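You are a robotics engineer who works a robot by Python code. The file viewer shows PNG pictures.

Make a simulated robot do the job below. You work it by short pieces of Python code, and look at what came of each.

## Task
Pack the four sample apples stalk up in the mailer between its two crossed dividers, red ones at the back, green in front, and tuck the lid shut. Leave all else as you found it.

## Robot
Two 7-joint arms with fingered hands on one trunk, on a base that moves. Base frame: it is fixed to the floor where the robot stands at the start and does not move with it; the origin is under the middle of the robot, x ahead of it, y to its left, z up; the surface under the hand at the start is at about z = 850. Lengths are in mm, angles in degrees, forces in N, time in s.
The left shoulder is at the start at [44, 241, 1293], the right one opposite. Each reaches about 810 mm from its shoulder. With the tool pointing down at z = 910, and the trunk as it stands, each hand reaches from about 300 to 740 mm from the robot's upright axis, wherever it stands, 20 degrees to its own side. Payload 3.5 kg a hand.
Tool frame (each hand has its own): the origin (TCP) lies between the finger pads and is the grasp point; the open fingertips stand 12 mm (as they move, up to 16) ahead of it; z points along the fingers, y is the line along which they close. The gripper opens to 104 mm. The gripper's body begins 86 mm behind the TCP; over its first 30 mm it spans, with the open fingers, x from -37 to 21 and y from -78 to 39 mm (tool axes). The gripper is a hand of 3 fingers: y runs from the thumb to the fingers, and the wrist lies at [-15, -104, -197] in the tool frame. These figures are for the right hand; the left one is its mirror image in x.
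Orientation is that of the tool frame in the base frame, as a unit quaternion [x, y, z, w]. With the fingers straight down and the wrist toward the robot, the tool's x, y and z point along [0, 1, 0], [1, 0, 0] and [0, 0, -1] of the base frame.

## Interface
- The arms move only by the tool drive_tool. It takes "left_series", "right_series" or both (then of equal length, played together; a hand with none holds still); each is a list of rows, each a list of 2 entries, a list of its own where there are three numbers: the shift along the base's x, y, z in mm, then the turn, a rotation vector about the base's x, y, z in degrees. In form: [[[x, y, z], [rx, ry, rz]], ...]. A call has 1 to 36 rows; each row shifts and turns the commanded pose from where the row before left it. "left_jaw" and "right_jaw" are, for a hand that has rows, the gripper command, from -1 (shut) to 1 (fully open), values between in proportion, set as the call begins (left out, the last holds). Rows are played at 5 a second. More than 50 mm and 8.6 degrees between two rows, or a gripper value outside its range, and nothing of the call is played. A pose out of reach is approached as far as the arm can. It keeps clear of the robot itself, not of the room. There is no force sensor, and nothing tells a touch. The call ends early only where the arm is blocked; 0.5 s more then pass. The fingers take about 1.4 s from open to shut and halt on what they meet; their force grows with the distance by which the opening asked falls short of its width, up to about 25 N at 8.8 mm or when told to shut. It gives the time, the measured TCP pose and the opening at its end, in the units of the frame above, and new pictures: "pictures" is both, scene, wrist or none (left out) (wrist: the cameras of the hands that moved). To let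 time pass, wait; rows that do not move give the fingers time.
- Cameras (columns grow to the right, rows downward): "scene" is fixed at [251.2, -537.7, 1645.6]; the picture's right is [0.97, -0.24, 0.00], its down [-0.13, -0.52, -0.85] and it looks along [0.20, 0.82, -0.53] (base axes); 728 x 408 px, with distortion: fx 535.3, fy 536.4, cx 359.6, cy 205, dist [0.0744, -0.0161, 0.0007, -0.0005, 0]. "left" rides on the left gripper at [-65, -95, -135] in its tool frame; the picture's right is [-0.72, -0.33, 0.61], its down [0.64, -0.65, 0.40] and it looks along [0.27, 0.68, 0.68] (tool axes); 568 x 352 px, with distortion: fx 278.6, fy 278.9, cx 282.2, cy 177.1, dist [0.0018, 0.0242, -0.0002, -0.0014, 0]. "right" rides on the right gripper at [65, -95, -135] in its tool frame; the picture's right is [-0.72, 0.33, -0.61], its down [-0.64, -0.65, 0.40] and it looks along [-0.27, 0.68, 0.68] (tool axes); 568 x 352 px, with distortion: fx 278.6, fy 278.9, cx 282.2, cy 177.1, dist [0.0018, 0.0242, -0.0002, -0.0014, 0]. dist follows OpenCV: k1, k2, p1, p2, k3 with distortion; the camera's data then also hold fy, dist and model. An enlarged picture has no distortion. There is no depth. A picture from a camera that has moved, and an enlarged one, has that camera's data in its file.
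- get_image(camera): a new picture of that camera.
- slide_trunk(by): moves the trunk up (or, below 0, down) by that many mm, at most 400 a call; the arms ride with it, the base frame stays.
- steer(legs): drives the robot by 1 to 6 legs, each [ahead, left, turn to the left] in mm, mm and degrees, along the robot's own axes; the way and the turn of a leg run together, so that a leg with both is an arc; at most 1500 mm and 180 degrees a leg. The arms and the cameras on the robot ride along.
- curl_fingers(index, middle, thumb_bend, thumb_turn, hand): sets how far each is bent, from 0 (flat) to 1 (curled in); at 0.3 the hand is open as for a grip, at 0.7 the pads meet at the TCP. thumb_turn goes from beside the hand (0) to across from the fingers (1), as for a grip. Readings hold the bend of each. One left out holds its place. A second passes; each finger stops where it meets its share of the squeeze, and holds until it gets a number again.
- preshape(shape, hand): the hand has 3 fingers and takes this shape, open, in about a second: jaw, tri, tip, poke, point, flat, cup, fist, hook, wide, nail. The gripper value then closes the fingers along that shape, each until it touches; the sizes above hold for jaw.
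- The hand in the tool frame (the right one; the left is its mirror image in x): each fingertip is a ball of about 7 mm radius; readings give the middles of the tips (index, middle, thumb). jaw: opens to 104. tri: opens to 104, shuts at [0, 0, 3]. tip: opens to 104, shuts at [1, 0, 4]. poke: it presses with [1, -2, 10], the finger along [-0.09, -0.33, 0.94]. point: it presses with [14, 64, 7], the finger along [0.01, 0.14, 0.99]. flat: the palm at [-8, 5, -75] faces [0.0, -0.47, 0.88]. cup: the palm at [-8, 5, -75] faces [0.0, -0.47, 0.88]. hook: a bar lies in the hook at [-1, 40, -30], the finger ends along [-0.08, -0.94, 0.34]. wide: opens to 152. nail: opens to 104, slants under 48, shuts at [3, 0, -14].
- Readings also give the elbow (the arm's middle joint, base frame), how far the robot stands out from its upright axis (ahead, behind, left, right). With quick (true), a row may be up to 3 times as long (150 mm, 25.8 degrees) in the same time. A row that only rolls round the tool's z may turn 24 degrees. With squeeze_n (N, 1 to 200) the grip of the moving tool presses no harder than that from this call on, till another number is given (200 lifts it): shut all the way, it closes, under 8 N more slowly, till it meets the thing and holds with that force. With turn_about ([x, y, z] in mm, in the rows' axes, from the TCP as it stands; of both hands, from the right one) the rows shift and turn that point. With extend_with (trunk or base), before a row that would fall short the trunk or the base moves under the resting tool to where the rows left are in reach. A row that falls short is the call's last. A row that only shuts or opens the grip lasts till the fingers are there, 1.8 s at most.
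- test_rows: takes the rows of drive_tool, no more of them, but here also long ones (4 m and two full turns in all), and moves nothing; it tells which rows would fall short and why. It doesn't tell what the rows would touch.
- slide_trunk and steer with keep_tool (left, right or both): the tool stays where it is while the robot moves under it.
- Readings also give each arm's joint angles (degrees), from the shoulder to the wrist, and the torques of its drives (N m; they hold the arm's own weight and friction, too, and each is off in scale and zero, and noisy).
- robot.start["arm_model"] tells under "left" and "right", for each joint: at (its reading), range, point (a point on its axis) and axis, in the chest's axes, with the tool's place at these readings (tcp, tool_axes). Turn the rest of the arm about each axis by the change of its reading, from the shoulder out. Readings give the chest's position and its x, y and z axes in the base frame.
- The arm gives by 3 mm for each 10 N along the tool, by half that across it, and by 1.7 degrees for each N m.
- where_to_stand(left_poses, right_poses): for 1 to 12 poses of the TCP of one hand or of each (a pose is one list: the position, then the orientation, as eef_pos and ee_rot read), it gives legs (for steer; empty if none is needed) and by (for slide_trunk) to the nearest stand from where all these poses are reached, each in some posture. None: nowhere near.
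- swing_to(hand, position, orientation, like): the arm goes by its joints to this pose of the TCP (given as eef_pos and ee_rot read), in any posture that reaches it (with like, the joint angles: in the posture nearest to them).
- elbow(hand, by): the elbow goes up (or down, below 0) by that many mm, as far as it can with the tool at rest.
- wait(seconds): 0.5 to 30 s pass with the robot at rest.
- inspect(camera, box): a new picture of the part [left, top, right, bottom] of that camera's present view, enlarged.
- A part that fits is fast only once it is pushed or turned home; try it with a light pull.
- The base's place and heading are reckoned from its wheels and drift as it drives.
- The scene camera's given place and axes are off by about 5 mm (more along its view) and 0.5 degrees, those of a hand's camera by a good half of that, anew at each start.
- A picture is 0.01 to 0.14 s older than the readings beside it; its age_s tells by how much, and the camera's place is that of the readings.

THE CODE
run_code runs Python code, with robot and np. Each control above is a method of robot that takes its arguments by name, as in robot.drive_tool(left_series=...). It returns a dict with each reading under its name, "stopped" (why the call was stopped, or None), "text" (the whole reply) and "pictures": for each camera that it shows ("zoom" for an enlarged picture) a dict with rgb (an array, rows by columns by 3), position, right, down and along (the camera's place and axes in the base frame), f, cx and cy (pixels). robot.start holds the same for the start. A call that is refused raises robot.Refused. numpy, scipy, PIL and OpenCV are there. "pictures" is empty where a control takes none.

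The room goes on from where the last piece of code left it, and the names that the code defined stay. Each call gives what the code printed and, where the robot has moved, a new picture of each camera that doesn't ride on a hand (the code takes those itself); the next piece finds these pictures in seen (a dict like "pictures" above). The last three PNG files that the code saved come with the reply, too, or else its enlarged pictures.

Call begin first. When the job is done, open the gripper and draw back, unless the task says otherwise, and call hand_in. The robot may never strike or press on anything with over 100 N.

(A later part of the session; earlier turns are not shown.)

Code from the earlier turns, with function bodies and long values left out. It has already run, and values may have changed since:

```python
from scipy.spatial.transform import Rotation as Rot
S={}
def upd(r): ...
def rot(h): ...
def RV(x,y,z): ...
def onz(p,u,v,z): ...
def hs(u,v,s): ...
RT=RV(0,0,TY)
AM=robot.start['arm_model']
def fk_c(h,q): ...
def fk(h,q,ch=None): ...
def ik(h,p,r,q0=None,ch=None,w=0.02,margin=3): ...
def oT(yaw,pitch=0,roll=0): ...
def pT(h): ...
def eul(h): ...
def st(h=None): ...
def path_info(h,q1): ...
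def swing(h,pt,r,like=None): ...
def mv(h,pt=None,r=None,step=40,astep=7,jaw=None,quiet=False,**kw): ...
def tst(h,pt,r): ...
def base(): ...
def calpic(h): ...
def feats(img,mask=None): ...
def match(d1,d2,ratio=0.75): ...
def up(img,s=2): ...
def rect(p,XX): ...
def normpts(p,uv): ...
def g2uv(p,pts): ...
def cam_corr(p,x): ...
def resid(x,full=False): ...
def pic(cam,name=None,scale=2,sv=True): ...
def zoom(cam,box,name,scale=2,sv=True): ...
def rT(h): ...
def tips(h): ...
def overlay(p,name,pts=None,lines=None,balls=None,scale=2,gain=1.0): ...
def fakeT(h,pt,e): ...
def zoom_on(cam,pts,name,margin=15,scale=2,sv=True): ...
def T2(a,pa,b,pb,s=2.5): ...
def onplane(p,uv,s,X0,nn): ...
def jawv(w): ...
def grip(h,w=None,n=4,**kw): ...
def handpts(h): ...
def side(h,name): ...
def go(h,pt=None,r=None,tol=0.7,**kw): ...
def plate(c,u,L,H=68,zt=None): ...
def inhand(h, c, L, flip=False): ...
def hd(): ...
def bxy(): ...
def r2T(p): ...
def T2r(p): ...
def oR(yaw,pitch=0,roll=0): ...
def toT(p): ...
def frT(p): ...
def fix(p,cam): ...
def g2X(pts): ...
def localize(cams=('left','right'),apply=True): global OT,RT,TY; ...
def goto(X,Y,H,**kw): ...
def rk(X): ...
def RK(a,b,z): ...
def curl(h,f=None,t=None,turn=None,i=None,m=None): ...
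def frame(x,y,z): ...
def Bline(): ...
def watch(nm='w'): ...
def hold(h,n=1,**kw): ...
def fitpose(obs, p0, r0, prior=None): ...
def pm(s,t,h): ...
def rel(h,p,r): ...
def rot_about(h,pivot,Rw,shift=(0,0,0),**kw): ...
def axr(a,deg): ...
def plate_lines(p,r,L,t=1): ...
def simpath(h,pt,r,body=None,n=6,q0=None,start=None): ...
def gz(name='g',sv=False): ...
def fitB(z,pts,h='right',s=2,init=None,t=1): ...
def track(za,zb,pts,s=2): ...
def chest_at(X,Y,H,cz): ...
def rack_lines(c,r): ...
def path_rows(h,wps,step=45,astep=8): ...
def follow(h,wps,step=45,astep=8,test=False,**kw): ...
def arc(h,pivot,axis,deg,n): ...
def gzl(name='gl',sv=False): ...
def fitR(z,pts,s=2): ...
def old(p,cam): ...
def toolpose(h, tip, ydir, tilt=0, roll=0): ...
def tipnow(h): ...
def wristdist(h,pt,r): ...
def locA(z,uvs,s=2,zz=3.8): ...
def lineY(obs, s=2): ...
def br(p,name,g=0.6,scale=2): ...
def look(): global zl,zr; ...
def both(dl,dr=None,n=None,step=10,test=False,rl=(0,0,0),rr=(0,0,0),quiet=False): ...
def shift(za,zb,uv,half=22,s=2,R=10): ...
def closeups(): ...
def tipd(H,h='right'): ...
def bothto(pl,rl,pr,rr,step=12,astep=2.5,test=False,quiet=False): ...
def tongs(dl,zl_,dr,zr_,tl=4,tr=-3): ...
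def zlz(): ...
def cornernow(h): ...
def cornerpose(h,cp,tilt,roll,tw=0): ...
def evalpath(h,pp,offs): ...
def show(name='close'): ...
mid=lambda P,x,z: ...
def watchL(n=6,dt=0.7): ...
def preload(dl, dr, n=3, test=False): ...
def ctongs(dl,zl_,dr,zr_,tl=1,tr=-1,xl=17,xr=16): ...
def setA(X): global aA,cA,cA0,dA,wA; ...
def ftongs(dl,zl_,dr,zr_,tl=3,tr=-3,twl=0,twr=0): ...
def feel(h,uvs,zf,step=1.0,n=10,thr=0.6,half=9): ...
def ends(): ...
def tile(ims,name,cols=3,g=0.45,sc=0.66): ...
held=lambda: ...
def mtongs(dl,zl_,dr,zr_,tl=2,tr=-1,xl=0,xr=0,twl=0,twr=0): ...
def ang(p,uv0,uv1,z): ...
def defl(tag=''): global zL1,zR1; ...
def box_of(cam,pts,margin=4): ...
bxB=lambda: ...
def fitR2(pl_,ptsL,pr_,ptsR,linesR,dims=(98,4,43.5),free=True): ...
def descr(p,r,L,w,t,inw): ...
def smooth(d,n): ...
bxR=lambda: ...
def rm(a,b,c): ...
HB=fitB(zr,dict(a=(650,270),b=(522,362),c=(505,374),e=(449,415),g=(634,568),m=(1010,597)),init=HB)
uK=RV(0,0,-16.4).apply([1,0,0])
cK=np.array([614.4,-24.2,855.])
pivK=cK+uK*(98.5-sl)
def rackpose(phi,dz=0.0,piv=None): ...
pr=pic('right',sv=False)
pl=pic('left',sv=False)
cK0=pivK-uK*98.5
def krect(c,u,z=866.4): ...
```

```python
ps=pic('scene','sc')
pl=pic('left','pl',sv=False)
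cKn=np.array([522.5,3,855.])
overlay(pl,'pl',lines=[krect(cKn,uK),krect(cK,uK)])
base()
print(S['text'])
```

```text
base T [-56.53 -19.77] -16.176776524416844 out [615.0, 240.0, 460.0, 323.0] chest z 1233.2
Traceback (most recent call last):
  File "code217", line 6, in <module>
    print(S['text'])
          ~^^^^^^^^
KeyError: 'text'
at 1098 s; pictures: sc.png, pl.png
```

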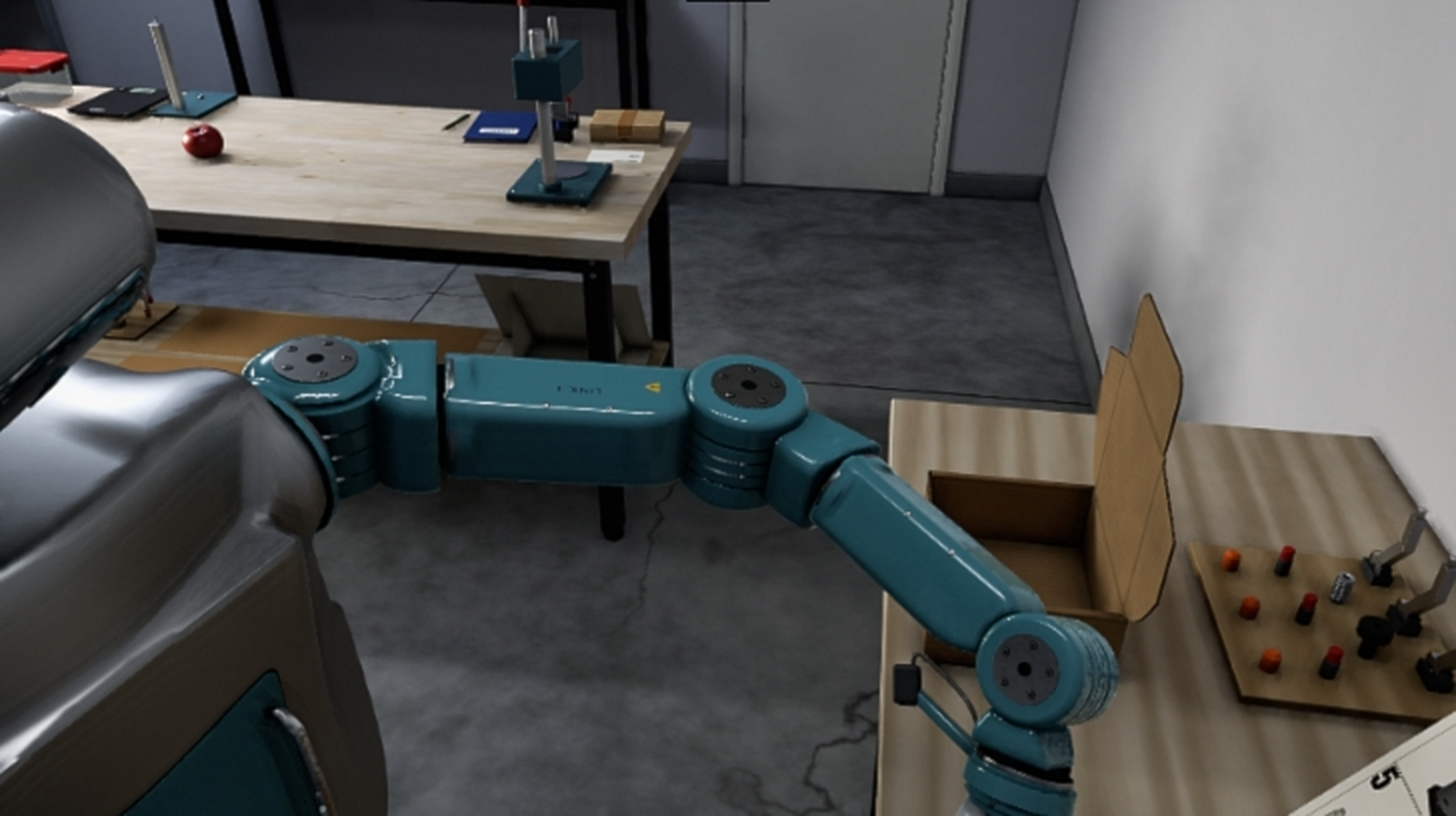

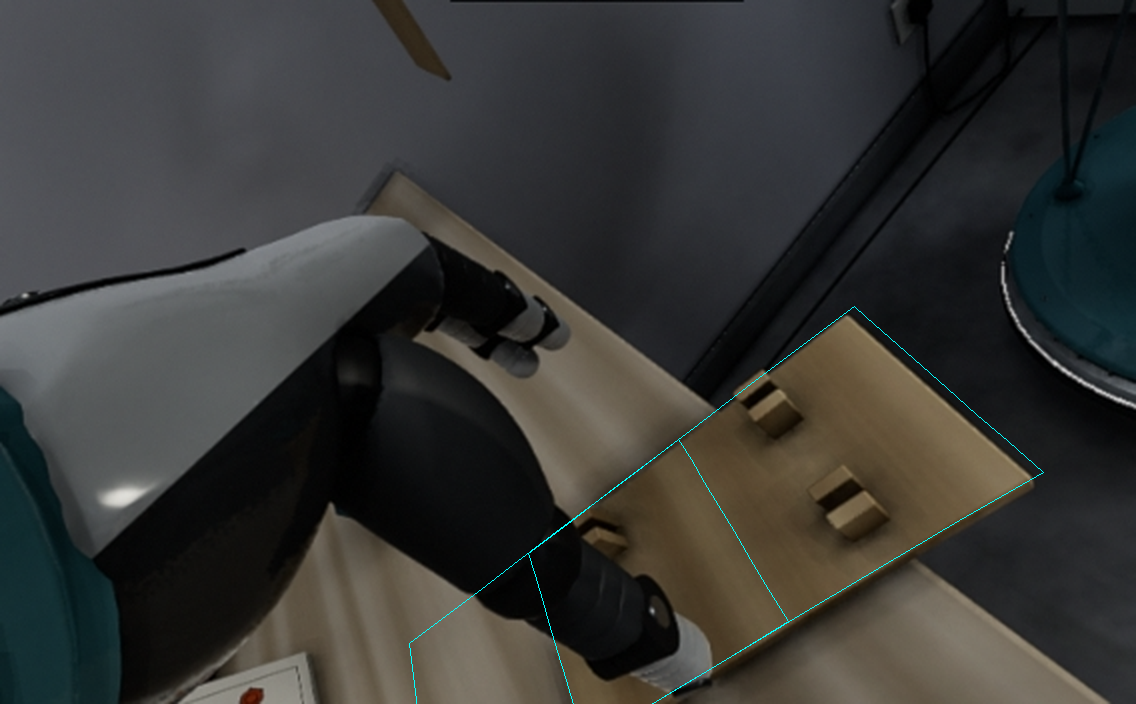

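```python
a=onz(pl,*hs(846,316,2),866.4); b=onz(pl,*hs(1031,482,2),866.4)
print(a,b,np.linalg.norm(a-b))
m=(a+b)/2; cR=m+98.5*uK; print(cR, np.degrees(np.arctan2(*(b-a)[[1,0]]))-90)
tst('left',[cK[0],cK[1],869],oT(-106.4,0))
grip('left',104,n=2)
mv('left',[cR[0],cR[1],885],oT(-106.4,0),step=25)
pl=pic('left','pl',sv=False); overlay(pl,'pl',lines=[krect(cR,uK)],gain=1.3); print(tips('left'))
```

```text
[420.83 -11.4  866.4 ] [444.83  72.07 866.4 ] 86.85422689443662
[527.32   2.52 866.4 ] -16.04127273499155
left hand would fall short: row 2, 3 (row 2: the arm is stretched; short by 6.0 mm and 0.0 degrees; the last pose is in reach with the trunk moved by -200.0 mm; with extend_with the robot looks for a place from which the rows are in reach)
left fingertips at the last pose, as now bent (base frame): [[509.0, -313.0, 866.0], [521.0, -325.0, 866.0], [588.0, -228.0, 868.0]]
left w 97.1 [[-5.6, 57.9, 3.1], [11.0, 58.8, 3.0], [-0.1, -58.8, 1.3]] [0.3, 0.3, 0.35, 0.97] None
left T [526.7   2.4 885.4] ypr [-106.2   -0.2   -0.1] w 97.1 q [80, 32, -91, 58, 121, -62, -78] elb [ 352.  255. 1156.] stop None
[[505.22 -51.65 882.09]
 [520.91 -57.13 882.16]
 [542.98  58.9  884.32]]
at 1102 s; pictures: scene, pl.png
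```

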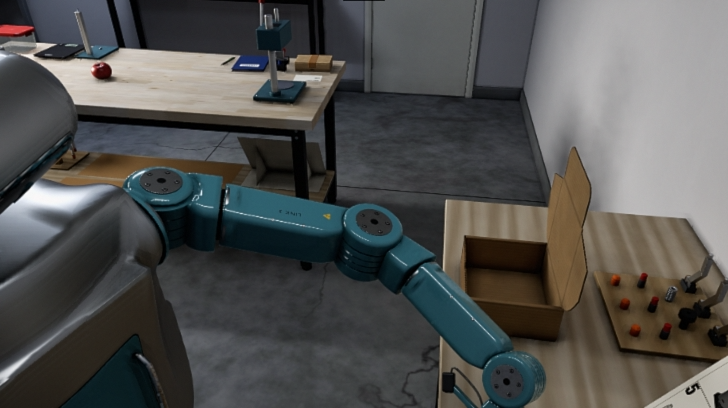

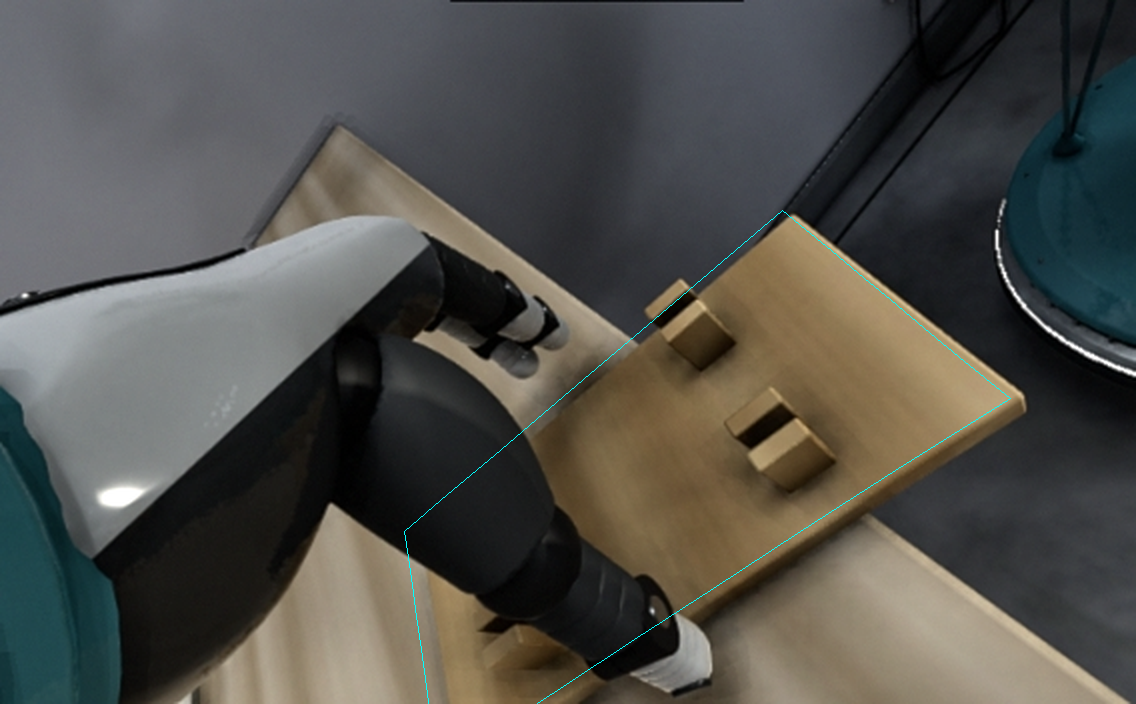

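```python
a2=onz(pl,*hs(792,216,2),866.4); b2=onz(pl,*hs(1023,393,2),866.4); print(a2,b2,np.linalg.norm(a2-b2))
mv('left',[cR[0],cR[1],915],oT(-106.4,0),step=25)
r=upd(robot.steer(legs=[[100,10,0]],keep_tool='left')); base(); st()
pl=pic('left','pl',sv=False); overlay(pl,'pl',lines=[krect(cR,uK)],gain=1.3)
tst('left',[cK[0],cK[1],869],oT(-106.4,0))
```

```text
[421.28  -7.26 866.4 ] [442.91  73.54 866.4 ] 83.64431760798608
left T [526.7   3.6 914.4] ypr [-106.2   -0.3    0. ] w 97.1 q [83, 34, -90, 62, 120, -64, -74] elb [ 354.  265. 1173.] stop None
base T [ 46.83 -36.99] -15.976776524416842 out [577.0, 240.0, 522.0, 323.0] chest z 1234.6
left T [526.8   3.7 916. ] ypr [-106.3   -0.2   -0.1] w 97.1 q [85, 50, -97, 96, 112, -51, -57] elb [ 426.  327. 1188.] stop None
right T [ 493.8 -387.1 1069.1] ypr [ 4.9  0.9 -0.1] w 4.7 q [49, 6, 0, 110, -159, 115, 172] elb [ 240. -373. 1033.] stop None
every row is in reach
left fingertips at the last pose, as now bent (base frame): [[509.0, -314.0, 864.0], [521.0, -326.0, 864.0], [589.0, -229.0, 866.0]]
at 1109 s; pictures: scene, pl.png
```

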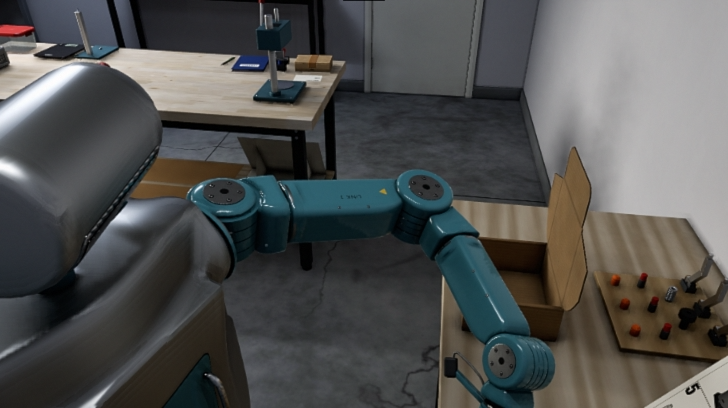

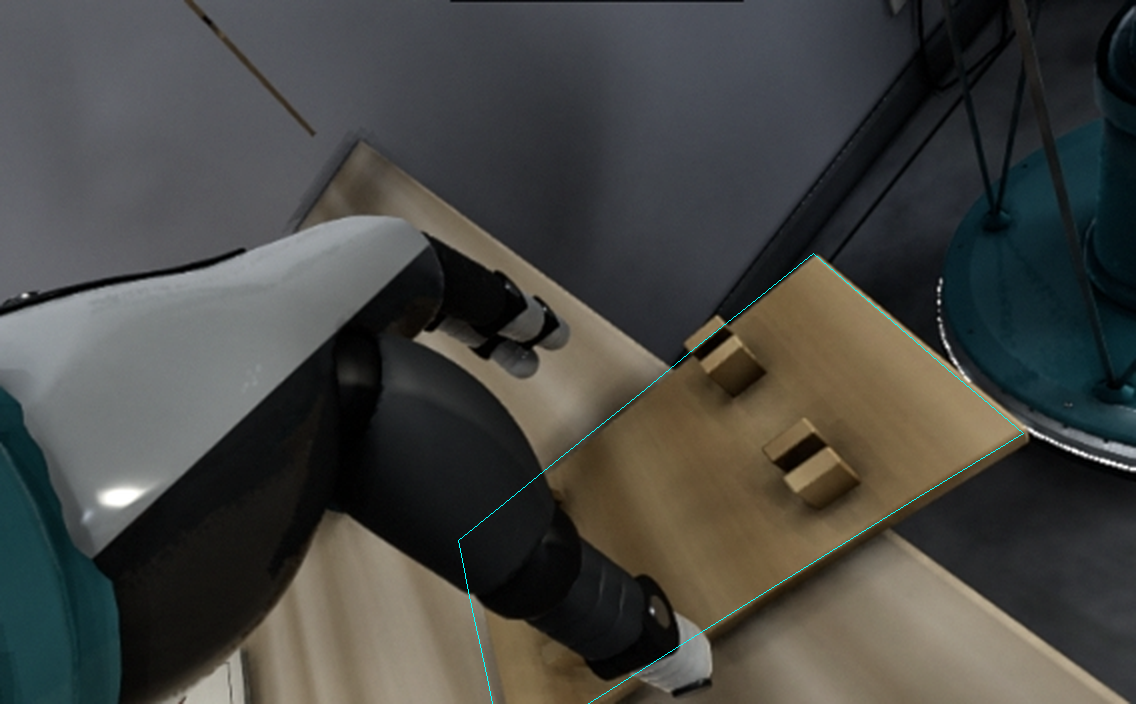

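```python
mv('left',[cR[0],cR[1]+0.5,868.5],oT(-106.2,0),step=12,quiet=True); hold('left',2); st('left'); print(tips('left'))
grip('left',None,n=5,squeeze_n=6)
pl=pic('left','pl',sv=False); overlay(pl,'pl',lines=[krect(cR,uK)],gain=1.3)
```

```text
left T [527.    2.9 866.3] ypr [-106.3   -0.2   -0.1] w 97.1 q [79, 48, -97, 91, 111, -48, -62] elb [ 424.  318. 1159.] stop None
[[505.41 -51.11 862.99]
 [521.09 -56.64 863.06]
 [543.47  59.34 865.22]]
left w 84.9 [[-6.2, 52.3, 4.0], [10.7, 51.7, 4.5], [0.3, -48.8, 3.3]] [0.36, 0.36, 0.39, 0.98] None
at 1115 s; pictures: scene, pl.png
```

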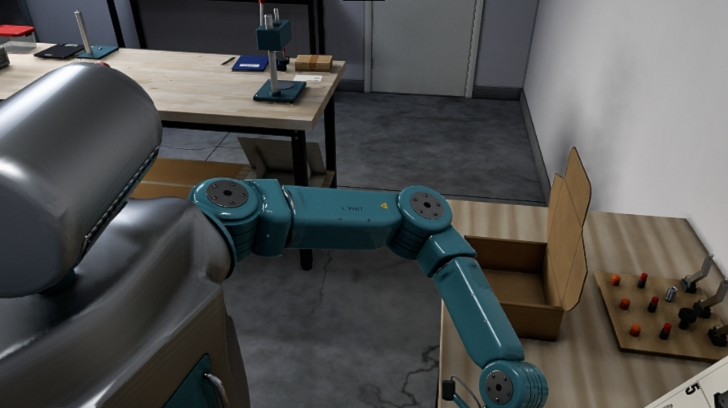

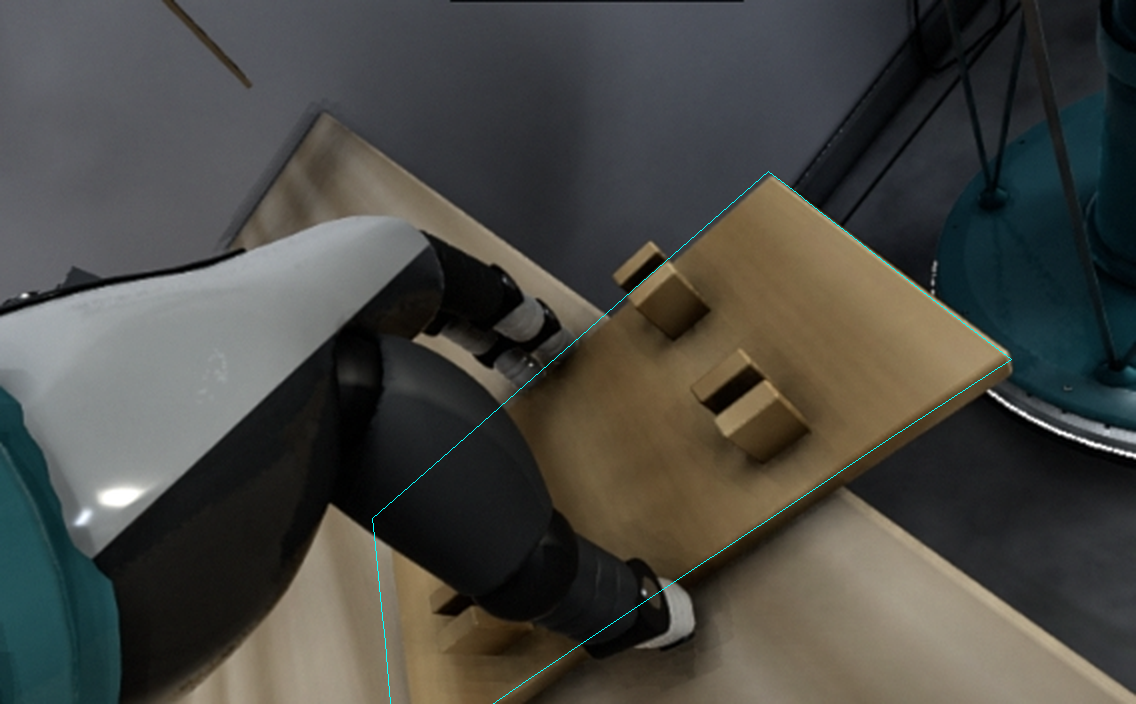

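```python
mv('left',[cK[0],cK[1]+0.5,868.0],oT(-106.4,0),step=10)
grip('left',104,n=3)
mv('left',[cK[0],cK[1],960],oT(-106.4,0),step=20); hold('left',2)
pl=pic('left','pl',sv=False); overlay(pl,'pl',lines=[krect(cK,uK)],gain=1.3)
```

```text
left T [613.3 -23.3 867.4] ypr [-106.3   -0.     0.1] w 84.8 q [78, 32, -91, 60, 120, -60, -77] elb [ 450.  241. 1145.] stop None
left w 104.0 [[-6.1, 59.7, 3.1], [10.6, 59.0, 4.3], [0.7, -58.9, 1.8]] [0.3, 0.3, 0.3, 0.97] None
left T [614.3 -26.8 959. ] ypr [-106.4    0.1    0.1] w 104.0 q [88, 37, -90, 70, 119, -65, -67] elb [ 454.  258. 1195.] stop None
at 1121 s; pictures: scene, pl.png
```

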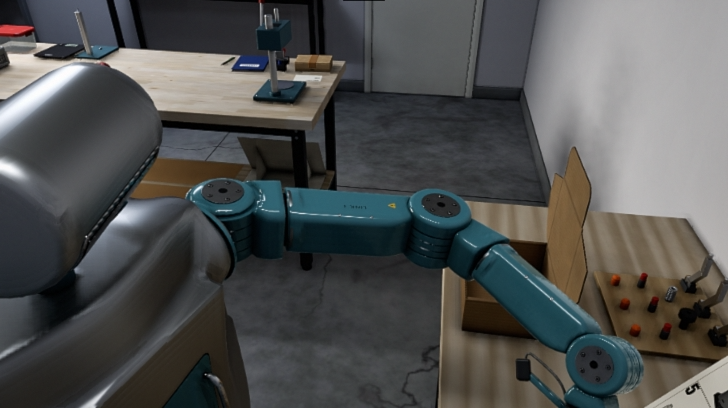

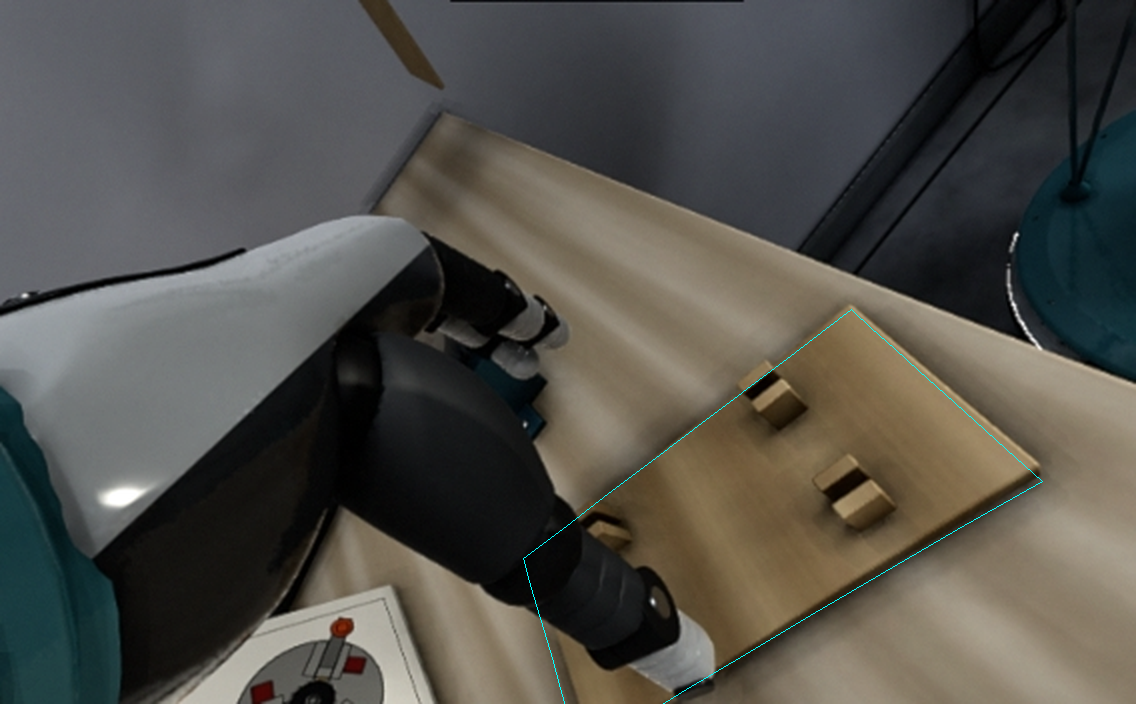

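```python
print(AM['right']['range'],AM['left']['range'])
def Bframe(d,up=1): 
    x=RV(0,0,d).apply([1.,0,0]); z=np.array([0,0,1.])*up; return frame(x,np.cross(z,x),z)
def hand_for(H,p,r):
    # T-frame plate pose -> (TCP in T, base-frame rotation)
    rh=r*H[1].inv(); return np.array(p)-rh.apply(H[0]), RT*rh
ch=chest_at(70,60,0,1234)
for d in (90,70,45,20,-16):
    p,r=hand_for(HB,[610,60,960],Bframe(d))
    for q0 in ([49,6,0,110,-159,115,172],[30,25,-15,110,20,-90,20],[30,25,-15,100,-70,60,90],[30,25,-15,100,110,-60,-90]):
        q,e=ik('right',frT(p),r,q0,ch); pts=toT(fk('right',q,ch)[2])
        print(d,q.round(),round(e,1),'elb',pts[3].round(),'wr',pts[5].round())
```

```text
[[-66.0, 170.0], [-23.0, 147.0], [-147.0, 147.0], [2.0, 144.0], [-164.0, 164.0], [-115.0, 115.0], [-172.0, 172.0]] [[-66.0, 170.0], [-23.0, 147.0], [-147.0, 147.0], [2.0, 144.0], [-164.0, 164.0], [-115.0, 115.0], [-172.0, 172.0]]
90 [  40.  -18.   41.   58. -117.   88.  165.] 0.0 elb [ 311. -104. 1002.] wr [ 566. -187.  922.]
90 [ 35. -11.  23.  58.  79. -79. -12.] 0.0 elb [ 298. -135.  985.] wr [ 566. -187.  922.]
90 [ 36.  13. -25.  58. -52.  54. 162.] 0.0 elb [ 298. -238.  987.] wr [ 566. -187.  922.]
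90 [ 36.  13. -25.  58. 128. -54. -18.] 0.0 elb [ 298. -238.  987.] wr [ 566. -187.  922.]
70 [ 17.   7. -14.  83. -70.  32. 169.] 0.1 elb [ 211. -213.  942.] wr [ 484. -157.  922.]
70 [ 18. -19.  19.  83.  78. -61.  -8.] 0.0 elb [214. -93. 954.] wr [ 484. -157.  922.]
70 [ 22.  20. -31.  83. -39.  21. 151.] 0.0 elb [ 230. -268.  960.] wr [ 484. -157.  922.]
70 [ 22.  20. -31.  83. 141. -21. -29.] 0.0 elb [ 230. -268.  960.] wr [ 484. -157.  922.]
45 [ -0. -20.   1.  98. -93.  24. 162.] 0.0 elb [125. -78. 947.] wr [404. -83. 922.]
45 [  4.   3. -22.  98.  42.   4.  47.] 0.0 elb [ 144. -187.  929.] wr [404. -83. 922.]
45 [  3.  -1. -18.  98. -38.   3. 124.] 0.0 elb [ 138. -169.  929.] wr [404. -83. 922.]
45 [  3.  -0. -18.  98. 142.  -3. -56.] 0.0 elb [ 138. -169.  929.] wr [404. -83. 922.]
20 [  4.  -1. -39.  99. -90. -43. 169.] 16.7 elb [ 142. -159.  930.] wr [361.  15. 941.]
20 [ -6. -20. -19.  95.  47.  22.  17.] 0.0 elb [ 98. -69. 952.] wr [363.  17. 922.]
20 [ -6. -20. -19.  95.  47.  22.  17.] 0.1 elb [ 98. -69. 952.] wr [363.  17. 922.]
20 [  2.  -5. -33.  95.  76.  38.  -0.] 0.0 elb [ 129. -137.  932.] wr [363.  17. 922.]
-16 [ 22. -15. -57.  72. -90. -98. 169.] 31.7 elb [224. -78. 963.] wr [374. 159. 951.]
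-16 [ 23. -15. -57.  72. -90. -98. 169.] 31.7 elb [225. -78. 963.] wr [374. 159. 951.]
-16 [ 24. -20. -53.  59.  86.  97.   1.] 0.1 elb [228. -56. 974.] wr [385. 170. 922.]
-16 [ 24. -20. -53.  59.  86.  97.   1.] 0.1 elb [228. -56. 974.] wr [385. 170. 922.]
at 1121 s; pictures: none, as the robot has not moved
```

```python
p=bxy()+RV(0,0,hd()).apply([520,200,0]); p[2]=1090
mv('left',[600,20,1050],oT(-100,0)); mv('left',p,oR(-20,5))
mv('right',pT('right')+[0,0,70],rot('right'),step=20)
goto(70,60,0); st()
localize(cams=('left',))
base()
zr=zoom('right',[40,120,380,340],'zr',sv=False)
overlay(zr,'zr',lines=plate_lines(pT('right')+rT('right').apply(HB[0]),rT('right')*HB[1],162),gain=1.4)
```

```text
left T [ 599.4   21.5 1049.7] ypr [-99.9   0.3  -0. ] w 104.0 q [98, 49, -90, 83, 121, -68, -55] elb [ 435.  318. 1240.] stop None
left T [ 601.2   12.1 1089.3] ypr [-36.3   4.9  -0.1] w 104.0 q [111, 56, -101, 115, 70, -56, 47] elb [ 408.  354. 1280.] stop None
!! ['right hand out of reach, approached as far as the arm can: row 1 (row 1: joint 6, 7 at its end (1 is at the shoulder); short by 8.0 mm and 0.0 degrees)']
right T [ 495.6 -386.7 1077.6] ypr [ 4.9  0.9 -0.1] w 4.7 q [49, 6, 0, 109, -159, 115, 172] elb [ 241. -378. 1040.] stop None
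base T [65.8  61.67] 0.22322347558315414 out [600.0, 240.0, 543.0, 324.0] chest z 1238.6
left T [ 590.2  261.  1088.7] ypr [-20.2   4.9  -0.2] w 104.0 q [111, 56, -101, 115, 70, -56, 46] elb [ 310.  537. 1280.] stop None
right T [ 596.3 -151.7 1076.9] ypr [20.8  0.7 -0.1] w 4.7 q [49, 6, 0, 109, -159, 115, 172] elb [ 351. -212. 1038.] stop None
drift [-1.19  1.15  0.09 -1.59] n [2574] rms 0.20875204603648514
base T [64.6  62.83] 0.30855015803195585 out [600.0, 240.0, 543.0, 324.0] chest z 1238.6
at 1128 s; pictures: scene, zr.png
```

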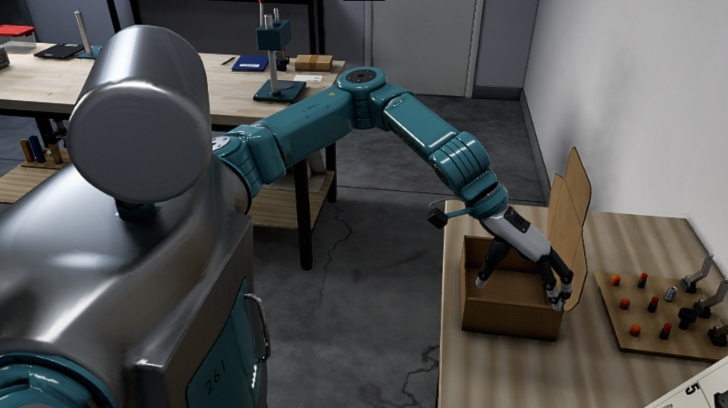

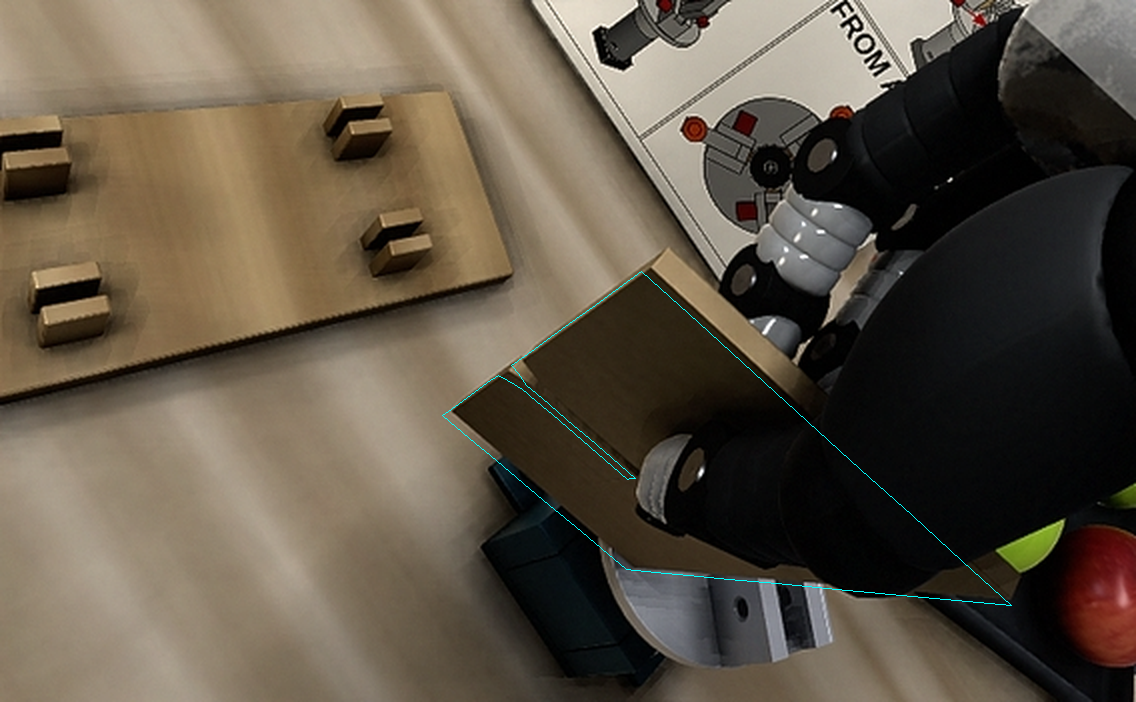

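```python
pB,rB=np.array([600,60,975.]),Bframe(80)
p,r=hand_for(HB,pB,rB); print(p)
body=np.array([HB[0]+HB[1].apply([a,0,b]) for a in(-81,81) for b in (-34,34)])
simpath('right',p,r,body=body,n=8)
tst('right',p,r)
```

```text
[609.78  22.39 978.24]
[46, -2, 10, 107, -160, 112, 169] 10.4 elb [ 338. -170. 1025.] wr [ 510. -218. 1241.] body [ 566. -176.  944.] [ 613.  -81. 1109.]
[45, -9, 18, 106, -159, 112, 169] 1.4 elb [ 333. -136. 1023.] wr [ 512. -230. 1216.] body [ 569. -160.  930.] [ 611.  -38. 1100.]
[44, -15, 26, 104, -157, 110, 169] 0.0 elb [ 324. -110. 1021.] wr [ 516. -238. 1180.] body [ 573. -142.  921.] [ 610.    3. 1090.]
[43, -20, 33, 101, -152, 106, 169] 0.9 elb [ 314.  -89. 1020.] wr [ 518. -240. 1136.] body [ 576. -122.  917.] [ 609.   39. 1077.]
[40, -20, 37, 93, -143, 100, 169] 14.3 elb [ 304.  -90. 1011.] wr [ 527. -244. 1081.] body [ 579. -100.  918.] [ 609.   72. 1063.]
[37, -20, 38, 86, -132, 93, 169] 20.2 elb [ 290.  -90. 1000.] wr [ 531. -232. 1024.] body [581. -75. 922.] [ 610.   99. 1047.]
[33, -20, 35, 79, -121, 85, 169] 18.1 elb [274. -90. 989.] wr [ 527. -207.  972.] body [584. -48. 931.] [ 612.  122. 1029.]
[29, -20, 31, 73, -109, 77, 169] 8.2 elb [257. -88. 980.] wr [ 518. -176.  930.] body [586. -20. 941.] [ 614.  140. 1009.]
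right hand would fall short: row 7, 8, 9, 10, 11, 12 (row 7: the arm would meet the robot's body; short by 6.0 mm and 3.0 degrees; another posture of the arm reaches the last pose; with extend_with the robot looks for a place from which the rows are in reach)
right fingertips at the last pose, as now bent (base frame): [[554.0, -238.0, 981.0], [545.0, -248.0, 965.0], [547.0, -220.0, 977.0]]
at 1128 s; pictures: scene
```

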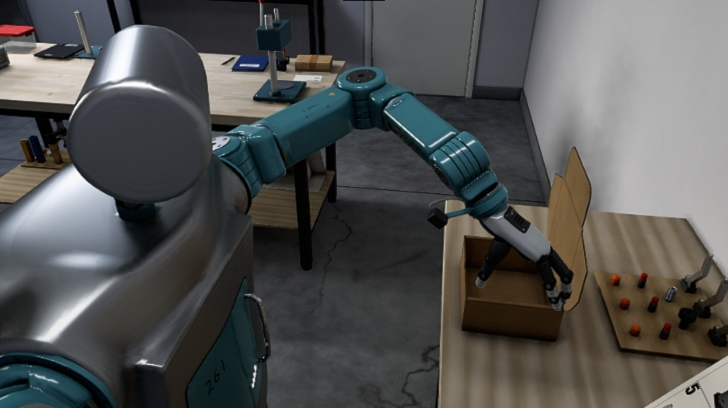

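```python
def simswing(h,q1,body,n=10,q0=None):
    q0=np.array(S[h+'_joint angles'] if q0 is None else q0,float)
    for t in np.linspace(0,1,n+1):
        q=q0+(np.array(q1)-q0)*t; p,R,pts=fk(h,q); X=toT(p+np.array(body)@R.T); pts=toT(pts)
        print(q.round().astype(int).tolist(),'tcp',toT(p).round(),'elb',pts[3].round(),'body',X.min(0).round(),X.max(0).round())
pB,rB=np.array([590,-10,1060.]),Bframe(70)
p,r=hand_for(HB,pB,rB)
q1,e=ik('right',frT(p),r,[30,10,-10,100,100,-45,-10]); print(q1,e)
simswing('right',q1,body)
```

```text
[ 14.79  16.42  -5.03 102.86  93.25 -36.95  20.49] 0.009671392602023569
[49, 6, 0, 109, -159, 115, 172] tcp [ 597. -149. 1077.] elb [ 349. -210. 1039.] body [ 564. -190.  958.] [ 617. -123. 1121.]
[46, 7, -1, 109, -134, 100, 157] tcp [ 600.  -74. 1092.] elb [ 336. -215. 1026.] body [ 551. -125.  981.] [ 661.  -26. 1126.]
[42, 8, -1, 108, -109, 85, 142] tcp [ 577.  -11. 1136.] elb [ 323. -220. 1014.] body [ 527.  -69. 1049.] [ 656.   71. 1155.]
[39, 9, -2, 107, -83, 70, 127] tcp [ 547.   13. 1203.] elb [ 308. -225. 1003.] body [ 502.  -46. 1157.] [ 625.  124. 1202.]
[36, 10, -2, 107, -58, 54, 111] tcp [ 534.  -11. 1270.] elb [ 293. -230.  993.] body [ 492.  -64. 1243.] [ 611.  109. 1280.]
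[32, 11, -3, 106, -33, 39, 96] tcp [ 554.  -68. 1310.] elb [ 278. -235.  983.] body [ 508. -109. 1267.] [ 639.   40. 1359.]
[29, 12, -3, 105, -8, 24, 81] tcp [ 602. -128. 1300.] elb [ 262. -240.  975.] body [ 548. -155. 1245.] [ 701.  -39. 1369.]
[25, 13, -4, 105, 18, 9, 66] tcp [ 652. -158. 1242.] elb [ 246. -245.  968.] body [ 595. -175. 1186.] [ 760.  -81. 1305.]
[22, 14, -4, 104, 43, -6, 51] tcp [ 676. -144. 1160.] elb [ 229. -250.  963.] body [ 621. -162. 1113.] [ 772.  -61. 1203.]
[18, 15, -5, 104, 68, -22, 36] tcp [ 655.  -98. 1092.] elb [ 212. -255.  958.] body [ 611. -125. 1052.] [ 720.    4. 1121.]
[15, 16, -5, 103, 93, -37, 20] tcp [ 593.  -49. 1063.] elb [ 195. -260.  954.] body [ 562.  -86. 1026.] [ 618.   66. 1094.]
at 1128 s; pictures: none, as the robot has not moved
```

```python
q0=np.array(S['right_joint angles'],float)
for t in (0.25,0.5,0.78,1.0):
    q=q0+(q1-q0)*t; p_,R_,_=fk('right',q)
    res=swing('right',toT(p_),Rot.from_matrix(R_),like=q)
    if res['stopped'] or np.abs(np.array(S['right_joint angles'])-q).max()>35: print('deviates',q.round()); break
hold('right',1)
zr=zoom('right',[40,120,380,340],'zr',sv=False)
overlay(zr,'zr',lines=plate_lines(pT('right')+rT('right').apply(HB[0]),rT('right')*HB[1],162),gain=1.4)
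```

```text
right T [ 562.3    7.1 1166.5] ypr [ 86.4  50.4 -15.8] w 4.2 q [75, 54, -68, 108, -32, 25, 104] elb [ 312. -404. 1175.] stop None
deviates [ 41.   9.  -2. 108. -96.  77. 134.]
at 1131 s; pictures: scene, zr.png
```

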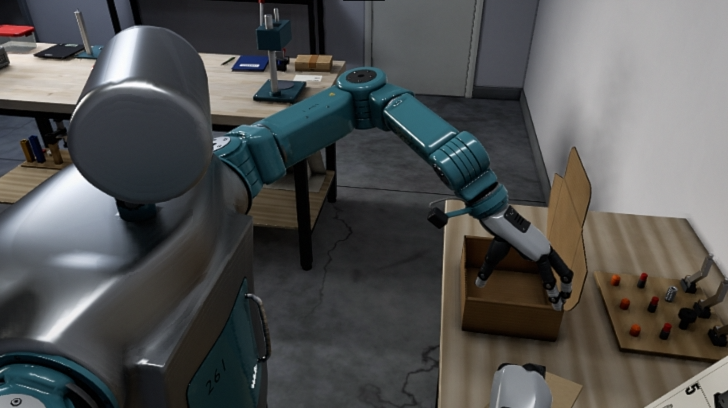

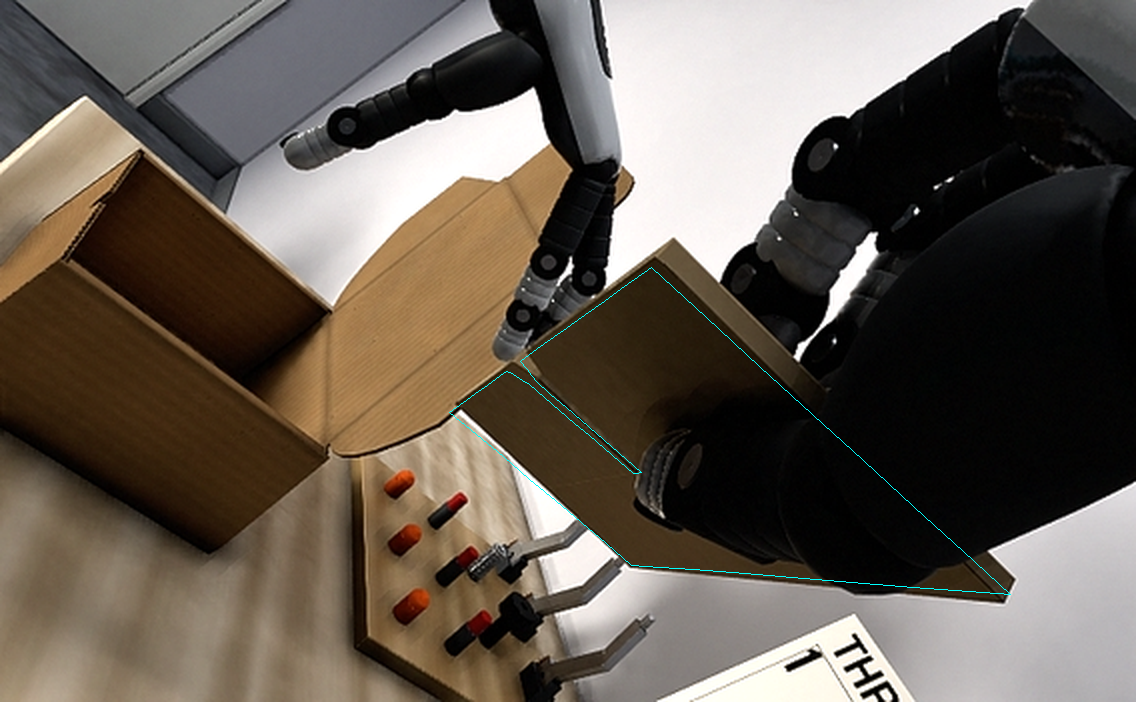

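```python
pB,rB=np.array([600,40,1010.]),Bframe(80)
p,r=hand_for(HB,pB,rB)
simpath('right',p,r,body=body,n=6)
tst('right',p,r)
q1,e=ik('right',frT(p),r,[40,20,-25,80,110,-45,-10]); print(q1,e)
simswing('right',q1,body)
```

```text
[67, 51, -65, 103, -24, 25, 105] 0.0 elb [ 311. -395. 1147.] wr [ 520. -210. 1167.] body [ 523.  -53. 1073.] [ 636.  113. 1150.]
[60, 49, -62, 99, -17, 26, 108] 0.0 elb [ 307. -386. 1120.] wr [ 526. -212. 1123.] body [ 533.  -53. 1045.] [ 629.  119. 1131.]
[55, 46, -61, 94, -9, 26, 111] 0.0 elb [ 302. -376. 1098.] wr [ 528. -211. 1081.] body [ 545.  -52. 1021.] [ 623.  123. 1112.]
[51, 44, -61, 90, -1, 26, 115] 0.0 elb [ 298. -366. 1080.] wr [ 526. -208. 1041.] body [ 558.  -49. 1002.] [ 617.  125. 1091.]
[48, 41, -63, 86, 9, 26, 118] 0.0 elb [ 295. -357. 1066.] wr [ 521. -203. 1004.] body [572. -45. 987.] [ 614.  124. 1069.]
[47, 39, -66, 83, 19, 26, 122] 0.0 elb [ 294. -348. 1056.] wr [ 514. -196.  972.] body [586. -40. 976.] [ 614.  120. 1044.]
every row is in reach
right fingertips at the last pose, as now bent (base frame): [[544.0, -254.0, 1016.0], [535.0, -266.0, 1001.0], [537.0, -237.0, 1013.0]]
[ 24.75  17.69 -18.68  82.85 116.57 -39.04  -2.72] 0.0016806288416879504
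[75, 54, -68, 108, -32, 25, 104] tcp [ 562.    7. 1168.] elb [ 314. -403. 1177.] body [ 514.  -52. 1100.] [ 642.  105. 1178.]
[70, 50, -63, 105, -18, 18, 93] tcp [ 588.   15. 1197.] elb [ 320. -391. 1156.] body [ 537.  -45. 1147.] [ 671.  124. 1194.]
[65, 46, -58, 103, -3, 12, 82] tcp [ 619.   11. 1210.] elb [ 324. -378. 1135.] body [ 566.  -49. 1166.] [ 707.  123. 1208.]
[60, 43, -53, 100, 12, 6, 72] tcp [ 652.   -0. 1204.] elb [ 324. -365. 1112.] body [ 597.  -57. 1158.] [ 742.  112. 1207.]
[55, 39, -48, 98, 27, -1, 61] tcp [ 679.  -12. 1180.] elb [ 322. -351. 1090.] body [ 624.  -66. 1125.] [ 766.   98. 1191.]
[50, 36, -43, 95, 42, -7, 50] tcp [ 695.  -20. 1142.] elb [ 316. -336. 1067.] body [ 643.  -71. 1076.] [ 774.   90. 1163.]
[45, 32, -39, 93, 57, -14, 40] tcp [ 697.  -20. 1098.] elb [ 306. -321. 1045.] body [ 649.  -69. 1023.] [ 761.   91. 1128.]
[40, 28, -34, 90, 72, -20, 29] tcp [ 684.  -13. 1058.] elb [ 294. -306. 1024.] body [644. -62. 979.] [ 731.  102. 1094.]
[35, 25, -29, 88, 87, -26, 19] tcp [ 662.   -3. 1029.] elb [ 279. -291. 1005.] body [629. -51. 956.] [ 690.  116. 1068.]
[30, 21, -24, 85, 102, -33, 8] tcp [ 635.    5. 1014.] elb [ 261. -275.  987.] body [608. -42. 955.] [ 649.  125. 1052.]
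[25, 18, -19, 83, 117, -39, -3] tcp [ 610.    2. 1013.] elb [ 241. -260.  971.] body [586. -40. 976.] [ 614.  120. 1044.]
at 1131 s; pictures: scene
```

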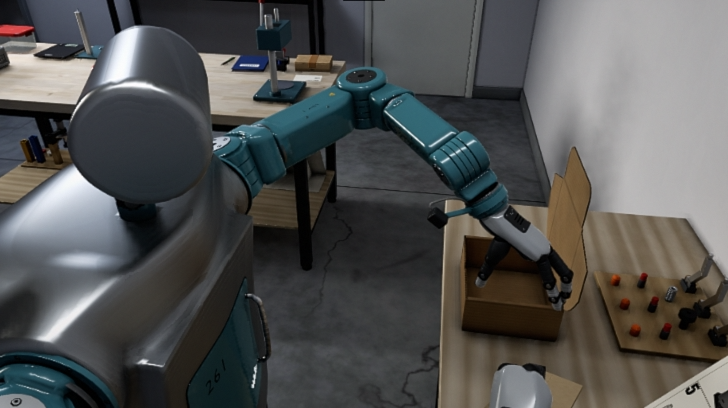

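```python
pB,rB=np.array([600,70,970.]),Bframe(80)
p,r=hand_for(HB,pB,rB)
tst('right',p,r)
mv('right',p,r,step=20,astep=5); hold('right',1)
zr=zoom('right',[40,120,380,340],'zr',sv=False); br(zr,'zr')
pl=pic('left','pl',sv=False); overlay(pl,'pl',lines=plate_lines(pT('right')+rT('right').apply(HB[0]),rT('right')*HB[1],162),gain=1.3)
```

```text
every row is in reach
right fingertips at the last pose, as now bent (base frame): [[556.0, -227.0, 976.0], [547.0, -238.0, 960.0], [549.0, -210.0, 972.0]]
right T [608.1  33.6 973.8] ypr [ 1.1  7.1 93.8] w 4.2 q [42, 31, -61, 75, 9, 27, 124] elb [ 291. -309. 1021.] stop None
at 1136 s; pictures: scene, zr.png, pl.png
```

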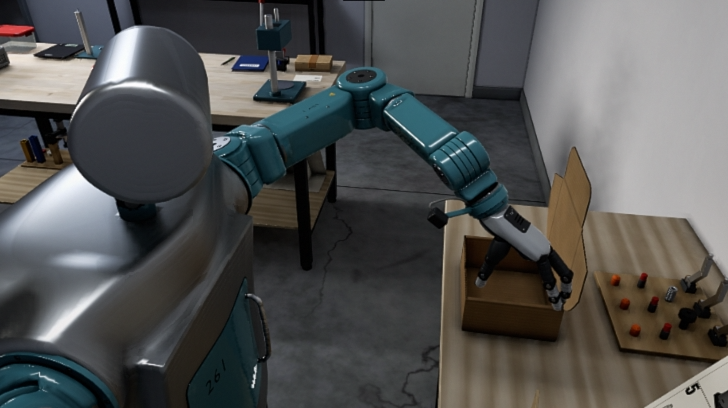

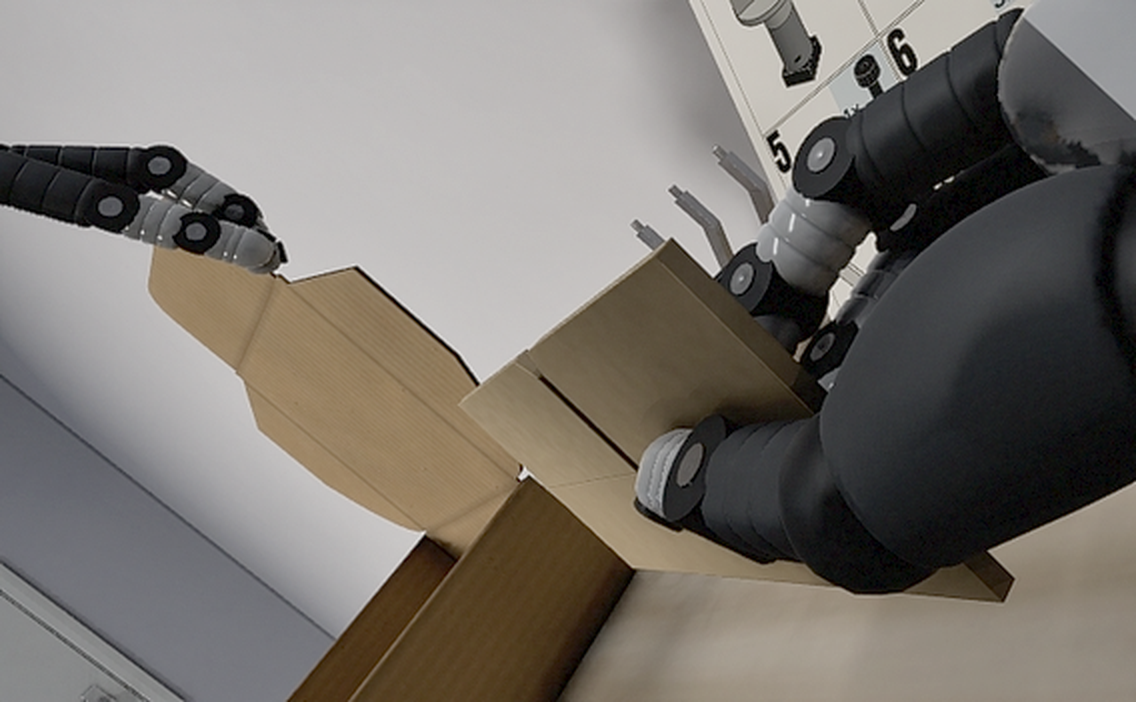

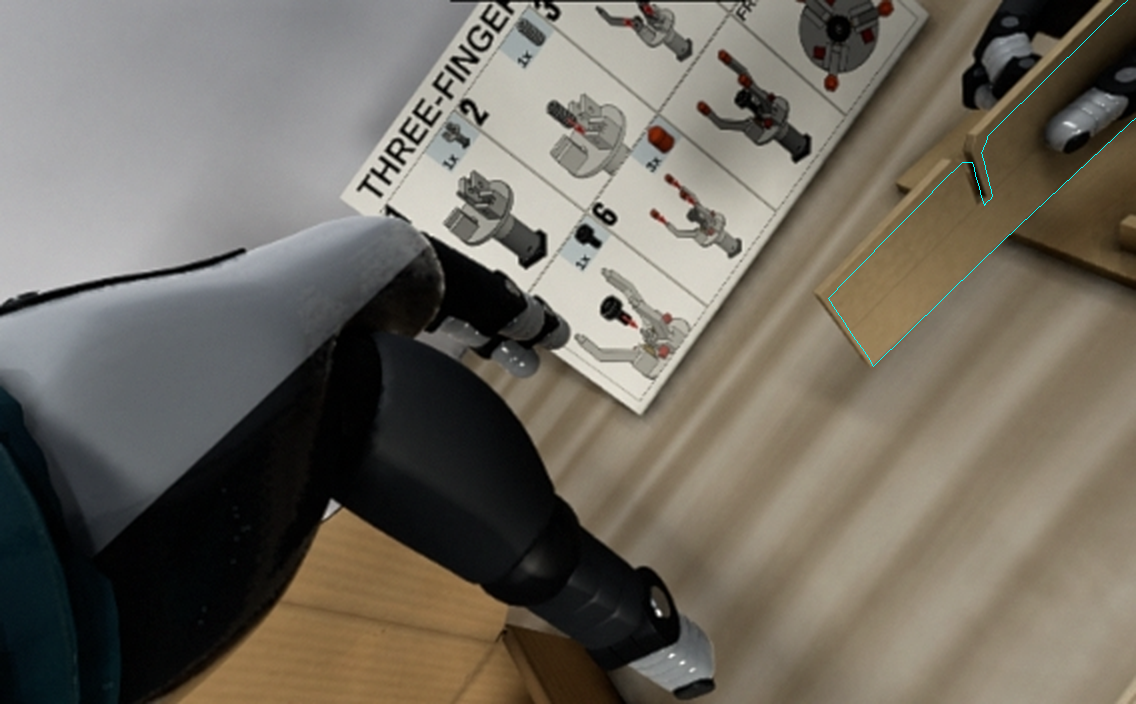

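```python
HB=fitB(zr,dict(a=(659,262),b=(527,355),c=(512,364),e=(459,405),g=(635,569),m=(1005,601)))
pB,rB=pT('right')+rT('right').apply(HB[0]),rT('right')*HB[1]; print(pB,rB.as_euler('ZYX',degrees=True))
def pinchH(h,s,depth,sx=1,sz=-1,tilt=-5,twist=7):
    # plate in tool frame for a pinch from above: plate x -> sx*tool x, plate z -> sz*tool z; TCP at plate coordinate s, depth below the upper edge
    tw=np.radians(twist)*(1 if h=='right' else -1); ti=np.radians(tilt)
    ex=np.array([np.cos(tw),np.sin(tw),0]); ez=np.array([0,np.sin(ti),np.cos(ti)]); ez-=ex*(ez@ex); ez/=np.linalg.norm(ez)
    x=sx*ex; z=sz*ez; return (-s*x+(34-depth)*ez, frame(x,np.cross(z,x),z))
HLB=pinchH('left',30,28)
p,r=hand_for(HLB,pB,rB); print(p,(RT.inv()*r).as_matrix())
grip('left',45,n=2)
up=p+[0,0,70]
tst('left',up,r)
mv('left',up+[0,0,40],r); mv('left',up,r); hold('left',1)
zl=zoom('left',[190,60,568,340],'zl',sv=False); overlay(zl,'zl',lines=plate_lines(pB,rB,162),gain=1.3)
pr=pic('right','pr')
```

```text
fit rms 0.81 max 1.3
in hand: centre [-5.66 -7.38 37.5 ] long [-0.09  0.2   0.98] width [0.99 0.16 0.06] tip [-13.16   8.56 116.56]
[600.63  71.17 969.59] [79.54  0.46  1.87]
[606.28 100.68 975.34] [[ 0.3   0.95  0.05]
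 [ 0.95 -0.3  -0.02]
 [-0.    0.05 -1.  ]]
left w 45.4 [[-6.6, 29.1, 4.6], [10.5, 30.3, 4.1], [-0.2, -31.5, 3.0]] [0.53, 0.53, 0.52, 1.0] None
every row is in reach
left fingertips at the last pose, as now bent (base frame): [[613.0, -182.0, 1042.0], [625.0, -170.0, 1042.0], [572.0, -138.0, 1040.0]]
left T [ 605.5  101.1 1083.6] ypr [-17.7   3.1  -0. ] w 45.5 q [108, 26, -99, 102, 64, -65, 67] elb [ 399.  409. 1296.] stop None
left T [ 607.3  101.6 1044.8] ypr [-17.3   3.1  -0. ] w 45.5 q [105, 26, -101, 103, 59, -64, 70] elb [ 406.  408. 1270.] stop None
at 1141 s; pictures: scene, zl.png, pr.png
```

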